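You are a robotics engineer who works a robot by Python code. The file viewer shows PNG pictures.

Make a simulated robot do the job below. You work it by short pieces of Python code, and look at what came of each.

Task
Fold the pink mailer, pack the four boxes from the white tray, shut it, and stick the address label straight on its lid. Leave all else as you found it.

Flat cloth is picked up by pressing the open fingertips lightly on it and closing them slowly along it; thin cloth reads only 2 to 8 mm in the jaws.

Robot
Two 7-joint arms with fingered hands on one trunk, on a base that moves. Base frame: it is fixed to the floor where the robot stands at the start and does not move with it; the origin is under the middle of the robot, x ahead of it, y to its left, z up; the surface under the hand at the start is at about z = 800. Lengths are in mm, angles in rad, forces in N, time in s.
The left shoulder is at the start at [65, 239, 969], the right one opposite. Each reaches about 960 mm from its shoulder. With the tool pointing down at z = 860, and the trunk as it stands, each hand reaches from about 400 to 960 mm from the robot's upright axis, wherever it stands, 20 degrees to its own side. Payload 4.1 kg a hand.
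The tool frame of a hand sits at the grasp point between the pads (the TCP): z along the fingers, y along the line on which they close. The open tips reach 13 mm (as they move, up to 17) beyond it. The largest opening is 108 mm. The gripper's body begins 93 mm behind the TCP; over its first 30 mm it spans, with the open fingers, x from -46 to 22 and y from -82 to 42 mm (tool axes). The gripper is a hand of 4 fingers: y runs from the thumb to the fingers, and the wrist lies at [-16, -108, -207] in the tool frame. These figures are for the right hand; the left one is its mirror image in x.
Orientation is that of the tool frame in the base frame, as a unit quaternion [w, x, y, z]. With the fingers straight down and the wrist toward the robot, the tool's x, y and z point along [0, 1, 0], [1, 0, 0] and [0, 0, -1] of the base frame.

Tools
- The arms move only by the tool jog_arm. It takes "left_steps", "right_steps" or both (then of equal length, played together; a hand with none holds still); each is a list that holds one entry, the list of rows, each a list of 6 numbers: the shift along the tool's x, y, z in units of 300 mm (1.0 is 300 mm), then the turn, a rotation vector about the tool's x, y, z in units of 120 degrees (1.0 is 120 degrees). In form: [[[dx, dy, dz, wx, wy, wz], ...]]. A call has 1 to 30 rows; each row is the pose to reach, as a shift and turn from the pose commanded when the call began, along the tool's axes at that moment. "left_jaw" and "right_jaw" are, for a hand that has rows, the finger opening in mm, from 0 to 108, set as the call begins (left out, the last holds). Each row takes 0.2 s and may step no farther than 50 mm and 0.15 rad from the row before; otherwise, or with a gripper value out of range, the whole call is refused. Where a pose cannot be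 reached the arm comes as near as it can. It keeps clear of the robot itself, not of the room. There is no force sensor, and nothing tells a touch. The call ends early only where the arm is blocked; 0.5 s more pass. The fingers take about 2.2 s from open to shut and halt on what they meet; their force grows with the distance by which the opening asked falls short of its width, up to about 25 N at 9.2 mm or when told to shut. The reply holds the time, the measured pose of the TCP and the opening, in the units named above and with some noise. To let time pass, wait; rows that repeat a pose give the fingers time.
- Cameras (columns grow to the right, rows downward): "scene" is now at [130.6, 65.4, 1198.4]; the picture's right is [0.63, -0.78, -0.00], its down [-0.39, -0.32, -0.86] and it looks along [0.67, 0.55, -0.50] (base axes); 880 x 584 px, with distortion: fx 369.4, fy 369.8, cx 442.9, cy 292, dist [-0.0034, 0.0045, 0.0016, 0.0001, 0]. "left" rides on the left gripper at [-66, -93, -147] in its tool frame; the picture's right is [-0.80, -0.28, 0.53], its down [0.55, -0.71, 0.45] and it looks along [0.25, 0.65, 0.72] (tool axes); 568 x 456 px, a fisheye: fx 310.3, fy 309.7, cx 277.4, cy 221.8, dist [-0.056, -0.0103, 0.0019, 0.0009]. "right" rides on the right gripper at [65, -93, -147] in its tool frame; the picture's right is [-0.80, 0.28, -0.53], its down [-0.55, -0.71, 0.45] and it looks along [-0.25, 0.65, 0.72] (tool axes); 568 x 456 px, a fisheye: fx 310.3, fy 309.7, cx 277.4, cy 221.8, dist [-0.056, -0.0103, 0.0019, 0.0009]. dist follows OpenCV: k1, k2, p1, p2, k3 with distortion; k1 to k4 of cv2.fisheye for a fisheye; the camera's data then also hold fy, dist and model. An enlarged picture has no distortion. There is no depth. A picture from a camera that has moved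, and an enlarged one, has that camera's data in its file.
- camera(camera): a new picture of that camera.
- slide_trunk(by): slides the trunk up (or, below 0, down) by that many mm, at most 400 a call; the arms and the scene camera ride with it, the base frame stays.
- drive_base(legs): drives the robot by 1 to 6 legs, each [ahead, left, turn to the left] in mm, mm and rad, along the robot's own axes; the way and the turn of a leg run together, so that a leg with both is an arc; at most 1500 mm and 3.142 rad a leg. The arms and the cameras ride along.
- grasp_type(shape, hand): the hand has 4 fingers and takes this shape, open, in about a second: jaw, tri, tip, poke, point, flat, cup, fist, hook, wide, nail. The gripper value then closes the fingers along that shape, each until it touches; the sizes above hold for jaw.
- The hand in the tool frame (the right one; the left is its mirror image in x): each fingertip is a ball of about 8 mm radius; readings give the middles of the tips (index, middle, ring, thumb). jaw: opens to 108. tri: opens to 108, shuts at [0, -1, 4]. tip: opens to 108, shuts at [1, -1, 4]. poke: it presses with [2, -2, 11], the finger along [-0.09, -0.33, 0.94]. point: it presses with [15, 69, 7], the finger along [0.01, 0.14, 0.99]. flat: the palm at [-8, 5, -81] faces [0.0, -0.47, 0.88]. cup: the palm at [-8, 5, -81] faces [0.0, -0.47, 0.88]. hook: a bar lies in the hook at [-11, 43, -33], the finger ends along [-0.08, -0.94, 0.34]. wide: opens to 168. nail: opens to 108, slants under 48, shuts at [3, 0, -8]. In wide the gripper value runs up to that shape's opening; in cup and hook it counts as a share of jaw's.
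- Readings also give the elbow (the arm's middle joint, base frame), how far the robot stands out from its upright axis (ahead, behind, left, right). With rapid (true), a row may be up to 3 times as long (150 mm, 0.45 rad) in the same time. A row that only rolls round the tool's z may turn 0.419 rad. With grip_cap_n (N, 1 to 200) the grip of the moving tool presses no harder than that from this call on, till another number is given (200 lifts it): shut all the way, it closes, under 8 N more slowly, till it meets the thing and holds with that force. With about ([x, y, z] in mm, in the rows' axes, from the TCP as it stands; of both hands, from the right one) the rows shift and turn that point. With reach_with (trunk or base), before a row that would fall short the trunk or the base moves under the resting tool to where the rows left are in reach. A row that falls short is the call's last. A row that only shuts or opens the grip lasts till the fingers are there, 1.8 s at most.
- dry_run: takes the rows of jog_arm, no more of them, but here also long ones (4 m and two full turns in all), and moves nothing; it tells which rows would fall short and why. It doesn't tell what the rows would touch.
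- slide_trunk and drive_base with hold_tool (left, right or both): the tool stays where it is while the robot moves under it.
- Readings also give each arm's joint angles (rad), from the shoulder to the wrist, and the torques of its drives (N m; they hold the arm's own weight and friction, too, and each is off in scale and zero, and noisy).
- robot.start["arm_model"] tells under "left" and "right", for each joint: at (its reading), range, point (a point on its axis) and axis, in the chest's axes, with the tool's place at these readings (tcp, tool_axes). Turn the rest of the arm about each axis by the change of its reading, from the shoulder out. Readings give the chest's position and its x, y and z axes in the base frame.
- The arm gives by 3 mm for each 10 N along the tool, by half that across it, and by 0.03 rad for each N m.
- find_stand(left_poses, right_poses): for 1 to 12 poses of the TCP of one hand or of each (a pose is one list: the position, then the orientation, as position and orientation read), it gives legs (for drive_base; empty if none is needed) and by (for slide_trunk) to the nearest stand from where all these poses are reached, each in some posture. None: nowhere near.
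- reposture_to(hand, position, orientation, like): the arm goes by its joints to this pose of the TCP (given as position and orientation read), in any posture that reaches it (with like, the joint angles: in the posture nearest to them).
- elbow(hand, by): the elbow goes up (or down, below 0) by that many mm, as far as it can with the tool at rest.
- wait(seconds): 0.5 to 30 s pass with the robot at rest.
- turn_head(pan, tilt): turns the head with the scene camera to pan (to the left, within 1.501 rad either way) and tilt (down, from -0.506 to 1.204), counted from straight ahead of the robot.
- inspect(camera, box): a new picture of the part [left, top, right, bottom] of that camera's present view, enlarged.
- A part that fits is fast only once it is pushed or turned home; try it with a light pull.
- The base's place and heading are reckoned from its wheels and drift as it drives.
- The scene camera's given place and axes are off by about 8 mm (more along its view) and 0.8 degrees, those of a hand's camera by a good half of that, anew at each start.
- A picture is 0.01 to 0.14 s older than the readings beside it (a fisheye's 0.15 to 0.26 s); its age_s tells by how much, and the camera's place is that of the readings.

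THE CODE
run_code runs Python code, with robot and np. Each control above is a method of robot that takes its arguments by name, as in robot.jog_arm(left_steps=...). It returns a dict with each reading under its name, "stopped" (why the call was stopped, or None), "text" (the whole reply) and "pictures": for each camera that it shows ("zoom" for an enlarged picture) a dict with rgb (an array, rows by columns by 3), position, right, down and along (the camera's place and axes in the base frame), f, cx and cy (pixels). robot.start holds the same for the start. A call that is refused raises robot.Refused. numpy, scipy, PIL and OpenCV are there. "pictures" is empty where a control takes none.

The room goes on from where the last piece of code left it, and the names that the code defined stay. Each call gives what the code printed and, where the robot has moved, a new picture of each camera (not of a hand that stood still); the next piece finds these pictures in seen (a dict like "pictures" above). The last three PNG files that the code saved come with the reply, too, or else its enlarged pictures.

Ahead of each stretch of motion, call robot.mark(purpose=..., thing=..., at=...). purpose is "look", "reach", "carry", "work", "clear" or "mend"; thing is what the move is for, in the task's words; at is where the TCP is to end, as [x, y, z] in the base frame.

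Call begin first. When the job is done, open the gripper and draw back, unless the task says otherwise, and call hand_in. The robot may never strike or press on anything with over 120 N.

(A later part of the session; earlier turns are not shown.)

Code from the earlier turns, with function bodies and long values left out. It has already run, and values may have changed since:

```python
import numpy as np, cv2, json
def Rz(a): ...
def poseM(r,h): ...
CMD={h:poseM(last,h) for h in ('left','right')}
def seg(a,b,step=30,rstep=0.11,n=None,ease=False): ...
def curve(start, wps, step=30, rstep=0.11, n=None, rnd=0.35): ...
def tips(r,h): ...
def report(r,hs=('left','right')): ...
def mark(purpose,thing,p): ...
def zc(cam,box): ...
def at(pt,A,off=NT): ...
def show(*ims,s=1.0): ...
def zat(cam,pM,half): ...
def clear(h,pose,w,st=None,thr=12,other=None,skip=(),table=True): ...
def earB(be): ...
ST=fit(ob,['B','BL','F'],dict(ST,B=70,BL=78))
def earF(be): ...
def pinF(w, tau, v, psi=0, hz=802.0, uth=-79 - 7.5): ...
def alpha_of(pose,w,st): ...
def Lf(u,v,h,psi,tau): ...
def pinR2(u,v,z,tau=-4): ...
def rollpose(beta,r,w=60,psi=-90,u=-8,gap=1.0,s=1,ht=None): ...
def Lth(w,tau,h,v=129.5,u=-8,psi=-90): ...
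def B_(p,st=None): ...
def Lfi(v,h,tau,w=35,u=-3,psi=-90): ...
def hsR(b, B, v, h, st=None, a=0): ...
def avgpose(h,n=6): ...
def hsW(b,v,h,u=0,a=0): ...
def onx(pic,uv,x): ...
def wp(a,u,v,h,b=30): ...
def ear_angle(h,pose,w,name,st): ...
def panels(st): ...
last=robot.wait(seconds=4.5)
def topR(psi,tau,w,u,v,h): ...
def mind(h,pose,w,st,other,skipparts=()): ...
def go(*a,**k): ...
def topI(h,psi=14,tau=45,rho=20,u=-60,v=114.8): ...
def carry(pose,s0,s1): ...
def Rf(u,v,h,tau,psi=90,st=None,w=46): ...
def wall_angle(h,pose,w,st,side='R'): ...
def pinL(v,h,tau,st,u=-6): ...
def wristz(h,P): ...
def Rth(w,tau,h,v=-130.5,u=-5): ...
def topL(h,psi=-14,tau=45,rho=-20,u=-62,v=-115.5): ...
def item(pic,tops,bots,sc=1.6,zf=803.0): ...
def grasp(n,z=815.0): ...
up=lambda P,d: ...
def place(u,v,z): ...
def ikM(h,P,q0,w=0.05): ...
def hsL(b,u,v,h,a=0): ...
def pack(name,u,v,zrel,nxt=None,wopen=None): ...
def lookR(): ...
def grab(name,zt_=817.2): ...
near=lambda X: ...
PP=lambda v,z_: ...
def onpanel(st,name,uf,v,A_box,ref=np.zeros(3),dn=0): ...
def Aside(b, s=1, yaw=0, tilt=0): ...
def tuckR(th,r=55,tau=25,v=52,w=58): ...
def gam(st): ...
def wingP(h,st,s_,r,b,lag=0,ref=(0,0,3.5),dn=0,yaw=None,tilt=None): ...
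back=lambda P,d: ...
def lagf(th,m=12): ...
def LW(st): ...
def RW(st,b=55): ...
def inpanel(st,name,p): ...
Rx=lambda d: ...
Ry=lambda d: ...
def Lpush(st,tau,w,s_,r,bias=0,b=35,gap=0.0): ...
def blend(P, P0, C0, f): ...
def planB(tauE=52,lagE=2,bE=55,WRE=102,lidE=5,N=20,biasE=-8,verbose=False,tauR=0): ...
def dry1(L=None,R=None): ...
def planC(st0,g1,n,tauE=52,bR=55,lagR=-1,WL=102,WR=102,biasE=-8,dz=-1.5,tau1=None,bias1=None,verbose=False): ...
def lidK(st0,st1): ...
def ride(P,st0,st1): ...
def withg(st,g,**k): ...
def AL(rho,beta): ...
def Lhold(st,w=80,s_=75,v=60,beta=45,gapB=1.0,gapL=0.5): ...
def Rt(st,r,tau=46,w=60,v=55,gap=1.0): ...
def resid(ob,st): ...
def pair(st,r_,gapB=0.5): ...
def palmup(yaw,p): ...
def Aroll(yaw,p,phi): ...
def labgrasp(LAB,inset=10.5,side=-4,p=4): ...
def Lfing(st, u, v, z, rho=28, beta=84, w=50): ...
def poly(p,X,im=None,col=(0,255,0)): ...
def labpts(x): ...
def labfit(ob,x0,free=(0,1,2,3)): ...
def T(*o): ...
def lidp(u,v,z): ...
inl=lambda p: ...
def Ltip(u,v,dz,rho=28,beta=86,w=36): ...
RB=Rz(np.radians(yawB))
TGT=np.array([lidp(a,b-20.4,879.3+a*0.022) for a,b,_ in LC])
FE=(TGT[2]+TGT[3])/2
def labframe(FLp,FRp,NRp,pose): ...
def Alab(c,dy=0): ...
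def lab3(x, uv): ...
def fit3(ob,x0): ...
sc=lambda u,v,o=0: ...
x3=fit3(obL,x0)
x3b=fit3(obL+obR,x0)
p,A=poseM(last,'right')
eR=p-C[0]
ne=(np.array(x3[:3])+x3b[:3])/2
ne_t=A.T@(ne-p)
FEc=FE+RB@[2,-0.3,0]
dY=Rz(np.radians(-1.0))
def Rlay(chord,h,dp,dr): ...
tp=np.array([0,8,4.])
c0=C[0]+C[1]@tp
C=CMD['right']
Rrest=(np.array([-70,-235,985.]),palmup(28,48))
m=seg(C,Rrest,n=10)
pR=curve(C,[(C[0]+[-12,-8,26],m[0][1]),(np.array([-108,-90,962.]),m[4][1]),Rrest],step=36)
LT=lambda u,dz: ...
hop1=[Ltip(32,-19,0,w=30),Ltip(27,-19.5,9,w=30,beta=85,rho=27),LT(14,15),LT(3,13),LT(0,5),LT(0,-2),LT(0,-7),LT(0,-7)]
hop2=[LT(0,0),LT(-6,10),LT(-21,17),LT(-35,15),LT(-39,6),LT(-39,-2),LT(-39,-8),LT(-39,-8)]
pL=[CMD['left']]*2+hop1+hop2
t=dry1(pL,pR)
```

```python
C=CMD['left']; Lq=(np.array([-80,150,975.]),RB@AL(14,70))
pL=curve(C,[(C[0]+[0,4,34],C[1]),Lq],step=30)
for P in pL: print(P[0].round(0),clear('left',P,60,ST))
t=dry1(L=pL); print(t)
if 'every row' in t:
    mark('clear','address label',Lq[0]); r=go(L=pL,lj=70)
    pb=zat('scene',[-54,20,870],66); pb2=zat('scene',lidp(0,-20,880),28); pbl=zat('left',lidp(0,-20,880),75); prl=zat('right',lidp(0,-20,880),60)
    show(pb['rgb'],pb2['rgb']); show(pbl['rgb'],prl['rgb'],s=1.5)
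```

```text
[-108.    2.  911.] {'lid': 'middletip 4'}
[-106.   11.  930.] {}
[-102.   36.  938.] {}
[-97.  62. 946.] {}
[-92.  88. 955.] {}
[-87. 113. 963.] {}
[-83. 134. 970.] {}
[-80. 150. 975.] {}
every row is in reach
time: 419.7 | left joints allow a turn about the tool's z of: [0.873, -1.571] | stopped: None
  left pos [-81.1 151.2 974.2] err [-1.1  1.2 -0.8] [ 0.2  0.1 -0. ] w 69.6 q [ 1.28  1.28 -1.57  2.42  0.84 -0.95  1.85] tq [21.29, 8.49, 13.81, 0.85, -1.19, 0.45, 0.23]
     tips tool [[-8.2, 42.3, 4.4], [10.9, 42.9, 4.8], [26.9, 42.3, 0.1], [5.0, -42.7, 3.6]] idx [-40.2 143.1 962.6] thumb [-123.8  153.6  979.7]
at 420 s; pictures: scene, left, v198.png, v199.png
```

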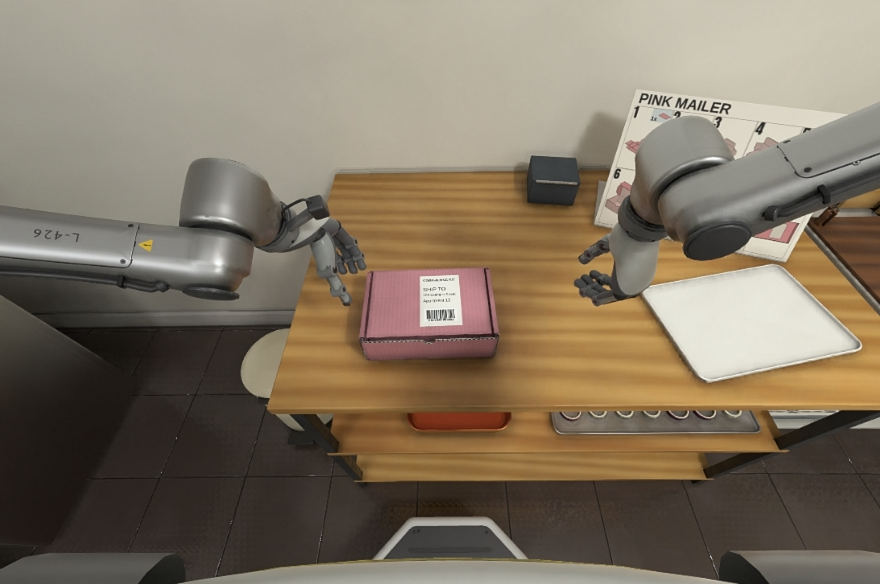

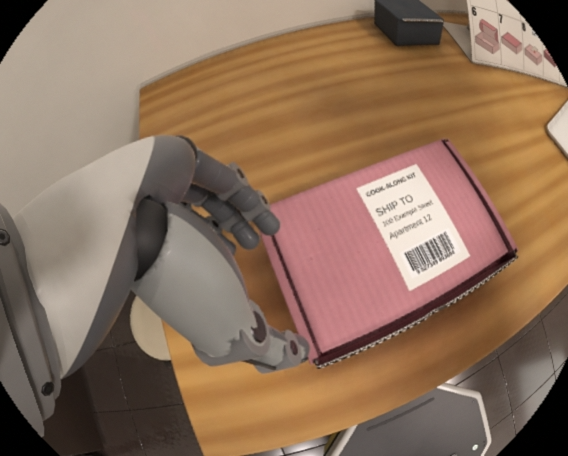

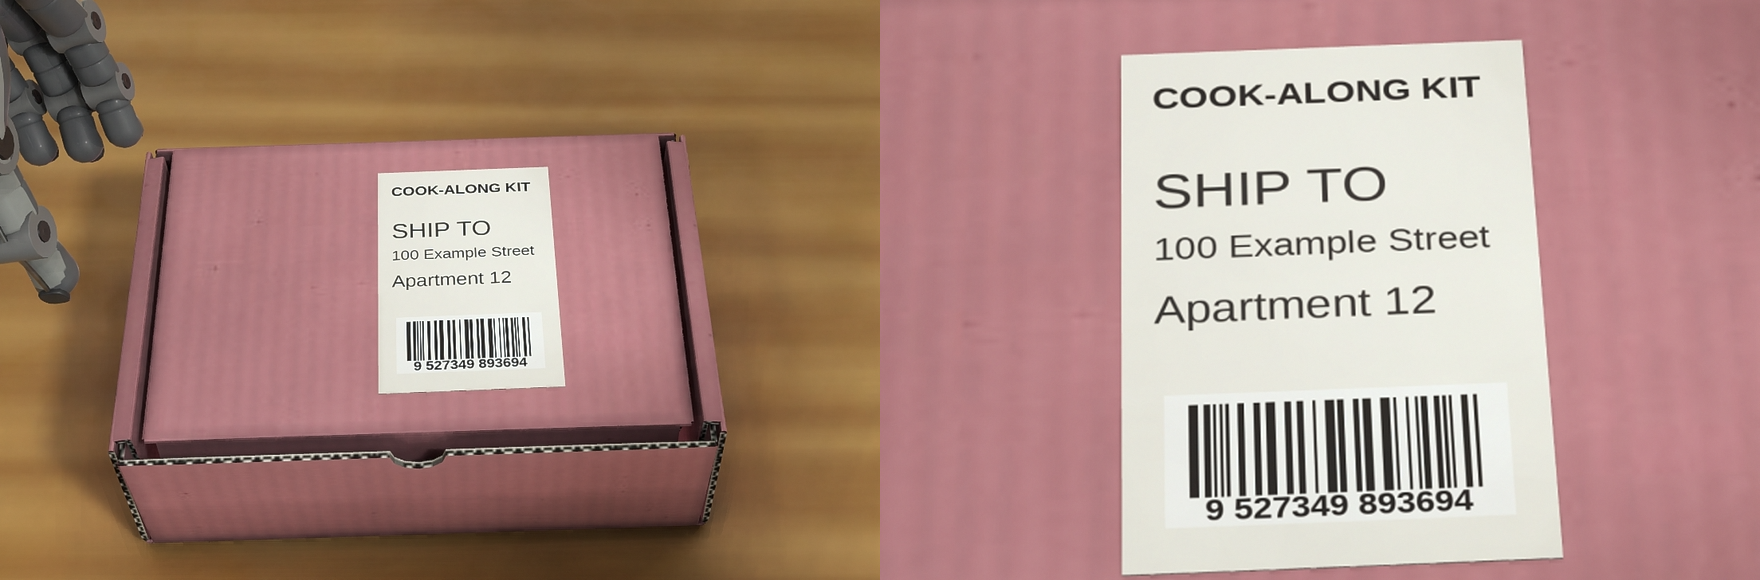

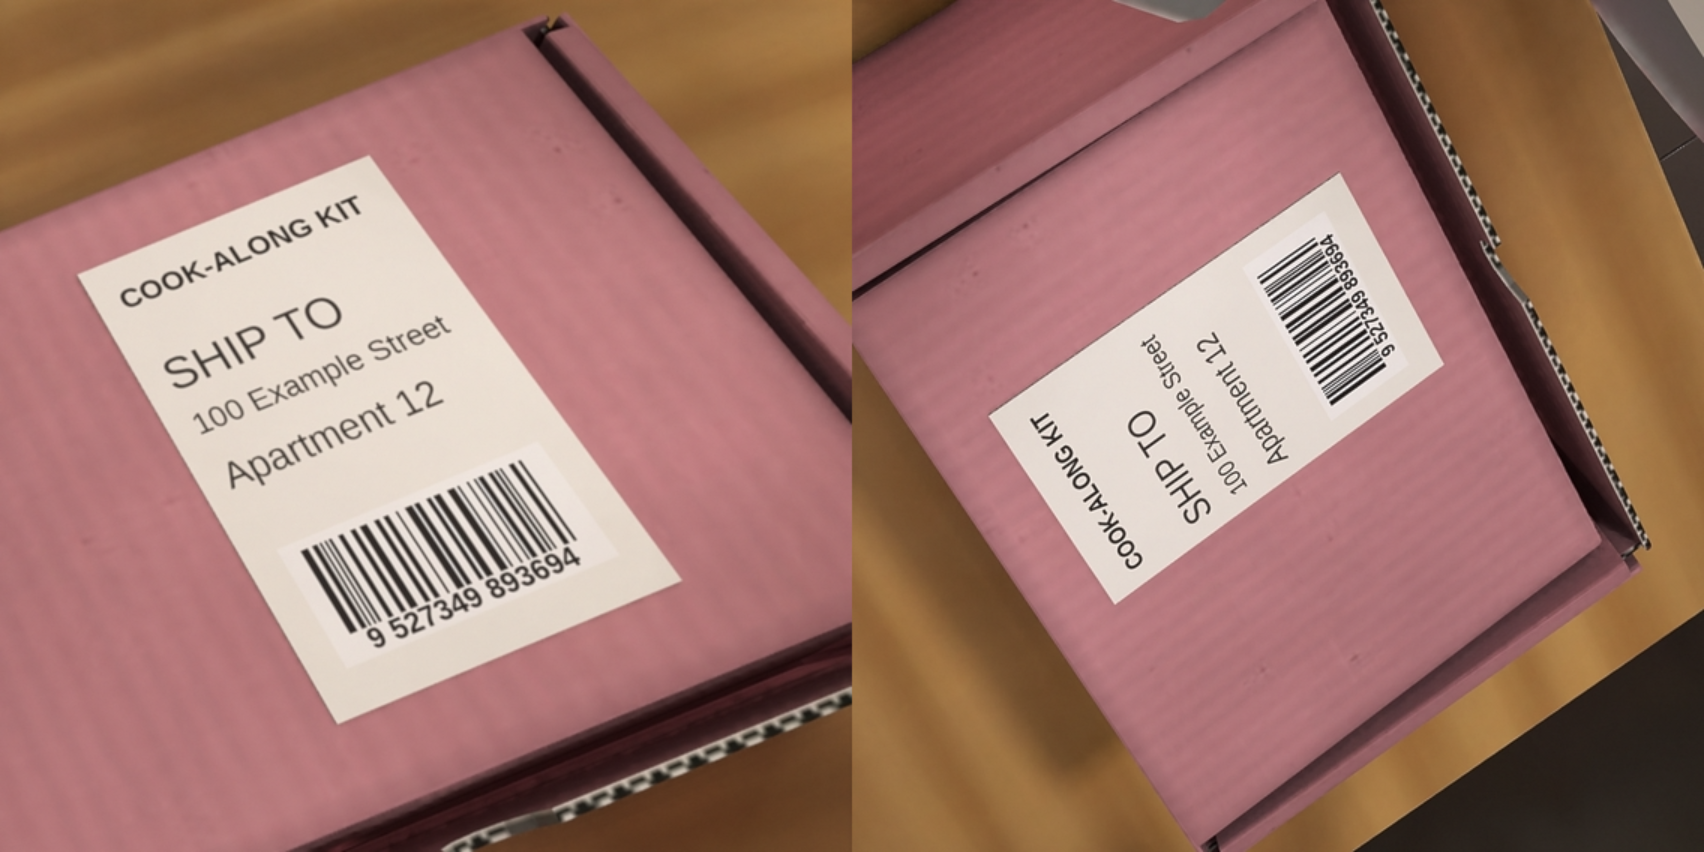

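```python
Hq=cv2.getPerspectiveTransform(np.float32([[172,150],[659,135],[693,424],[142,442]]),np.float32([[75,110.5],[75,-110.5],[-75,-110.5],[-75,110.5]]))
q=cv2.perspectiveTransform(np.float32([[[378,173],[547,167],[565,386],[379,393]]]),Hq)[0]; d=q[0]+q[1]-q[2]-q[3]
print('label corners on lid',q.round(1).tolist(),'centre',q.mean(0).round(1),'angle',round(float(np.degrees(np.arctan2(d[1],d[0]))),2))
Le=(np.array([-60,235,1005.]),RB@AL(10,62)); Re=(np.array([-45,-275,1005.]),palmup(33,50))
pL=seg(CMD['left'],Le,n=7,ease=True); pR=seg(CMD['right'],Re,n=7,ease=True)
t=dry1(pL,pR); print(t)
if 'every row' in t:
    mark('clear','pink mailer',Le[0]); r=go(pL,pR,lj=85,rj=80)
pb=zat('scene',[-54,20,870],66); pt_=zc('scene',[500,80,880,400]); pbl=zat('left',lidp(0,0,860),95); prl=zat('right',lidp(0,0,860),85)
show(pb['rgb'],pt_['rgb']); show(pbl['rgb'],prl['rgb'],s=1.5)
```

```text
label corners on lid [[58.099998474121094, 17.100000381469727], [58.5, -58.70000076293945], [-55.400001525878906, -60.20000076293945], [-55.900001525878906, 15.800000190734863]] centre [  1.3 -21.5] angle 0.69
every row is in reach
time: 421.8 | left joints allow a turn about the tool's z of: [0.524, -2.618] | right joints allow a turn about the tool's z of: [3.491, -1.047] | stopped: None
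  left pos [ -61.2  236.4 1003.4] err [-1.2  1.4 -1.6] [ 0. -0. -0.] w 85.8 q [ 1.2   1.55 -1.53  2.38  0.92 -0.63  1.65] tq [18.4, 9.42, 13.13, 0.17, -1.18, 0.6, 0.2]
     tips tool [[-7.8, 49.8, 3.7], [10.2, 49.8, 5.3], [29.1, 50.2, -0.9], [6.3, -50.1, 2.6]] idx [-11.9 229.  995.2] thumb [-111.6  239.5 1006.9]
  right pos [ -46.5 -273.8 1003.9] err [-1.5  1.2 -1.1] [-0.2 -0.5 -0.1] w 79.3 q [ 1.92  1.31 -2.14  2.33  1.58 -0.92 -2.47] tq [13.82, 0.61, 8.56, -1.04, -0.88, -0.01, 0.02]
     tips tool [[8.9, 47.3, 5.4], [-10.1, 47.2, 4.3], [-27.8, 48.3, 0.1], [-4.8, -47.7, 3.3]] idx [ -68.9 -299.2  969.2] thumb [ -16.9 -248.7 1032.2]
at 422 s; pictures: scene, right, left, v200.png, v201.png
```

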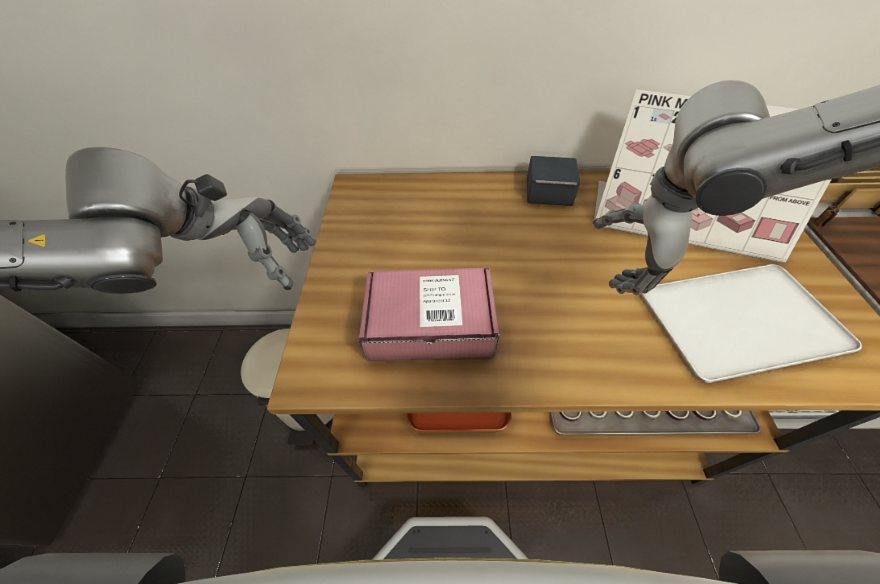

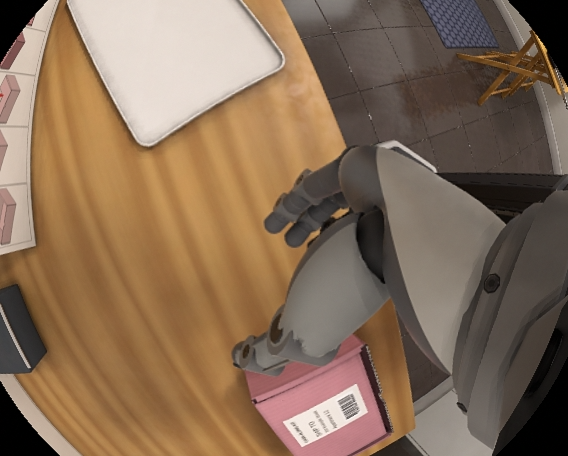

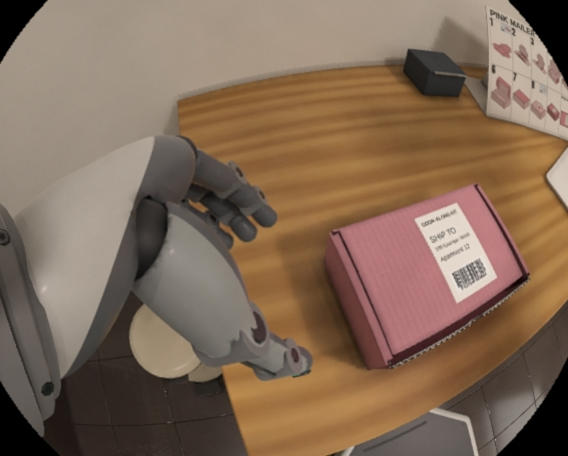

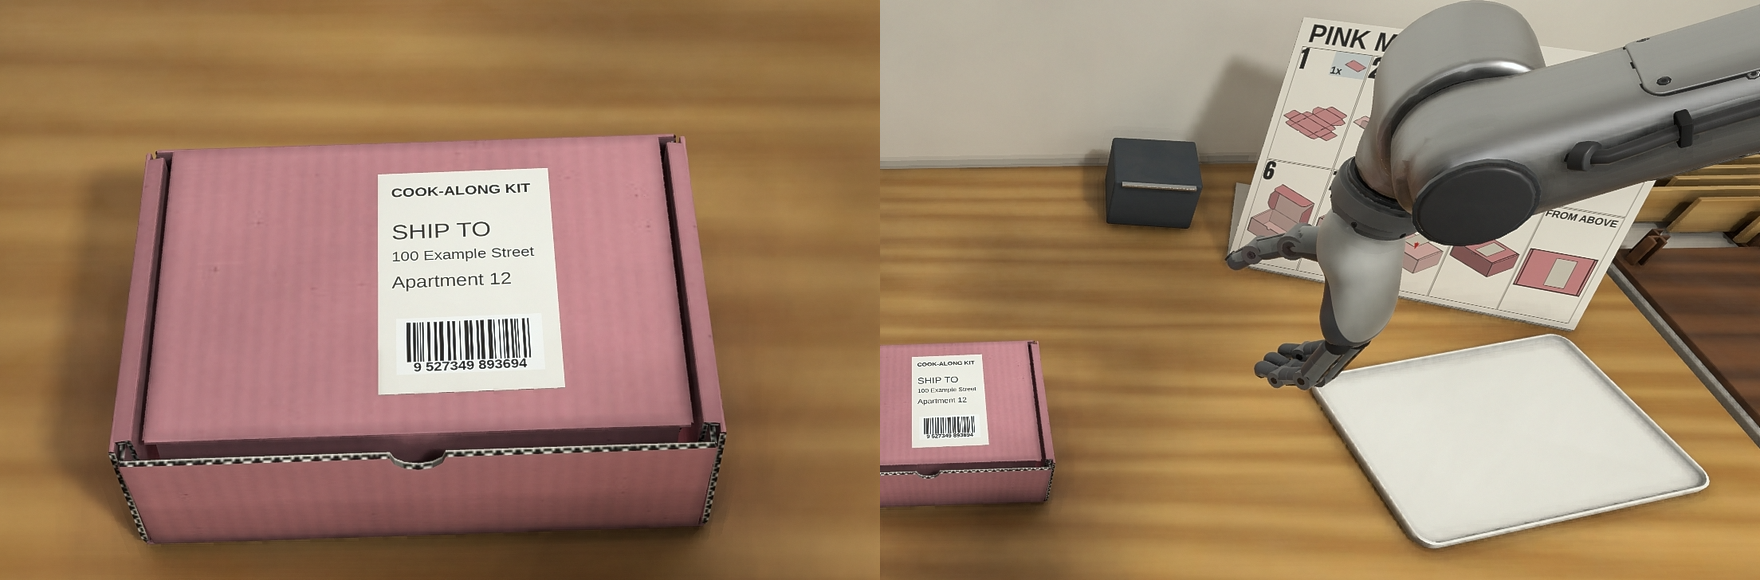

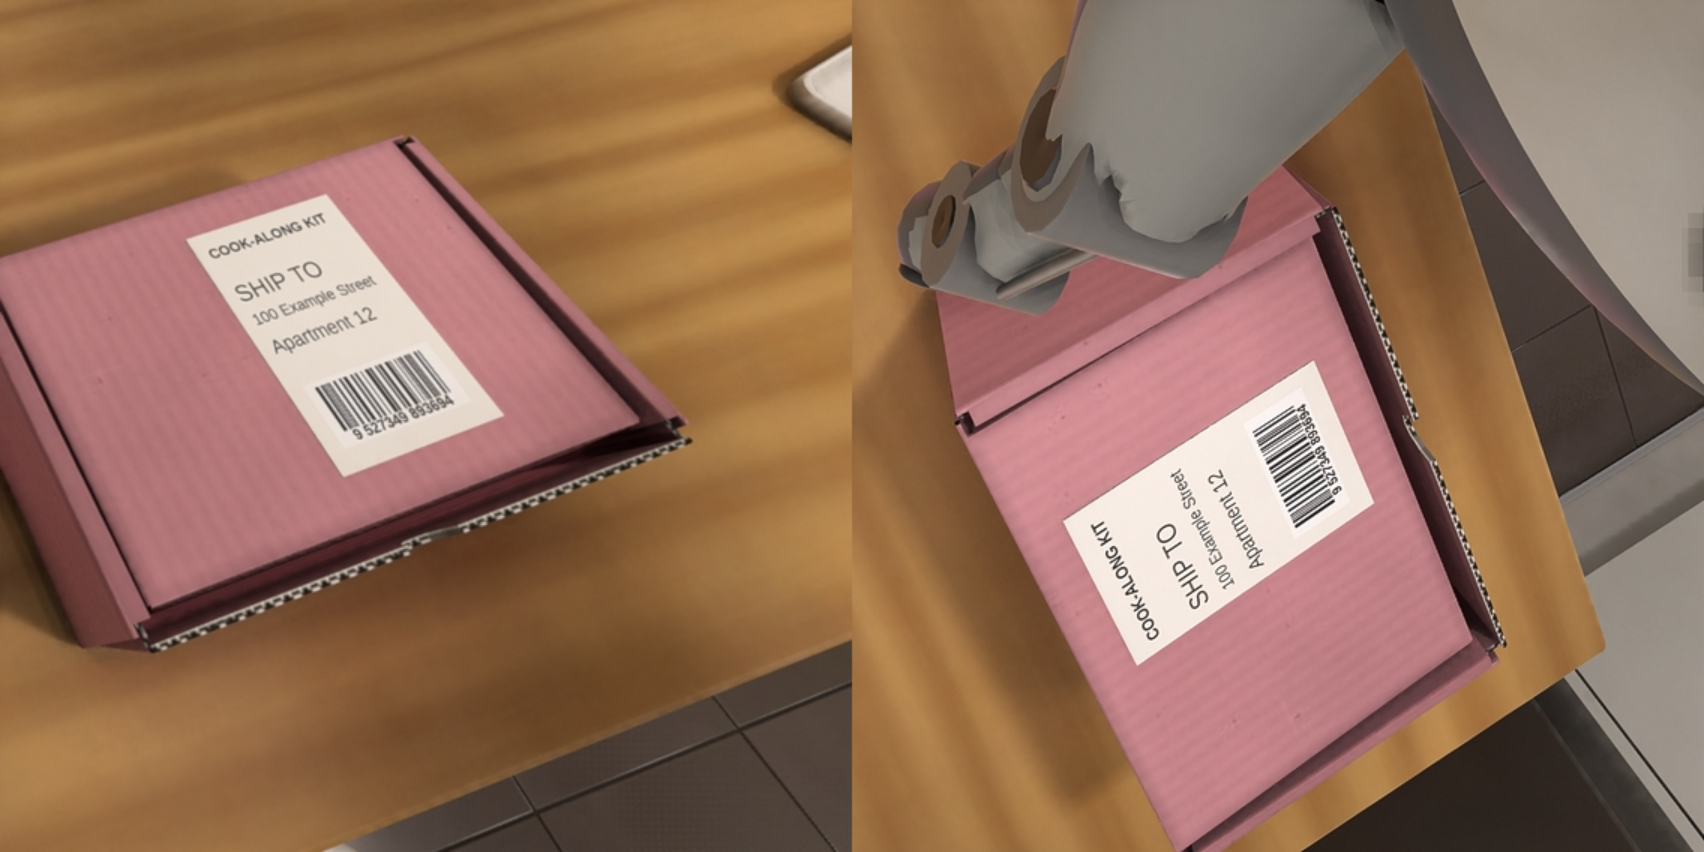

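Request:
hand_in()

```text
Handed in.
```

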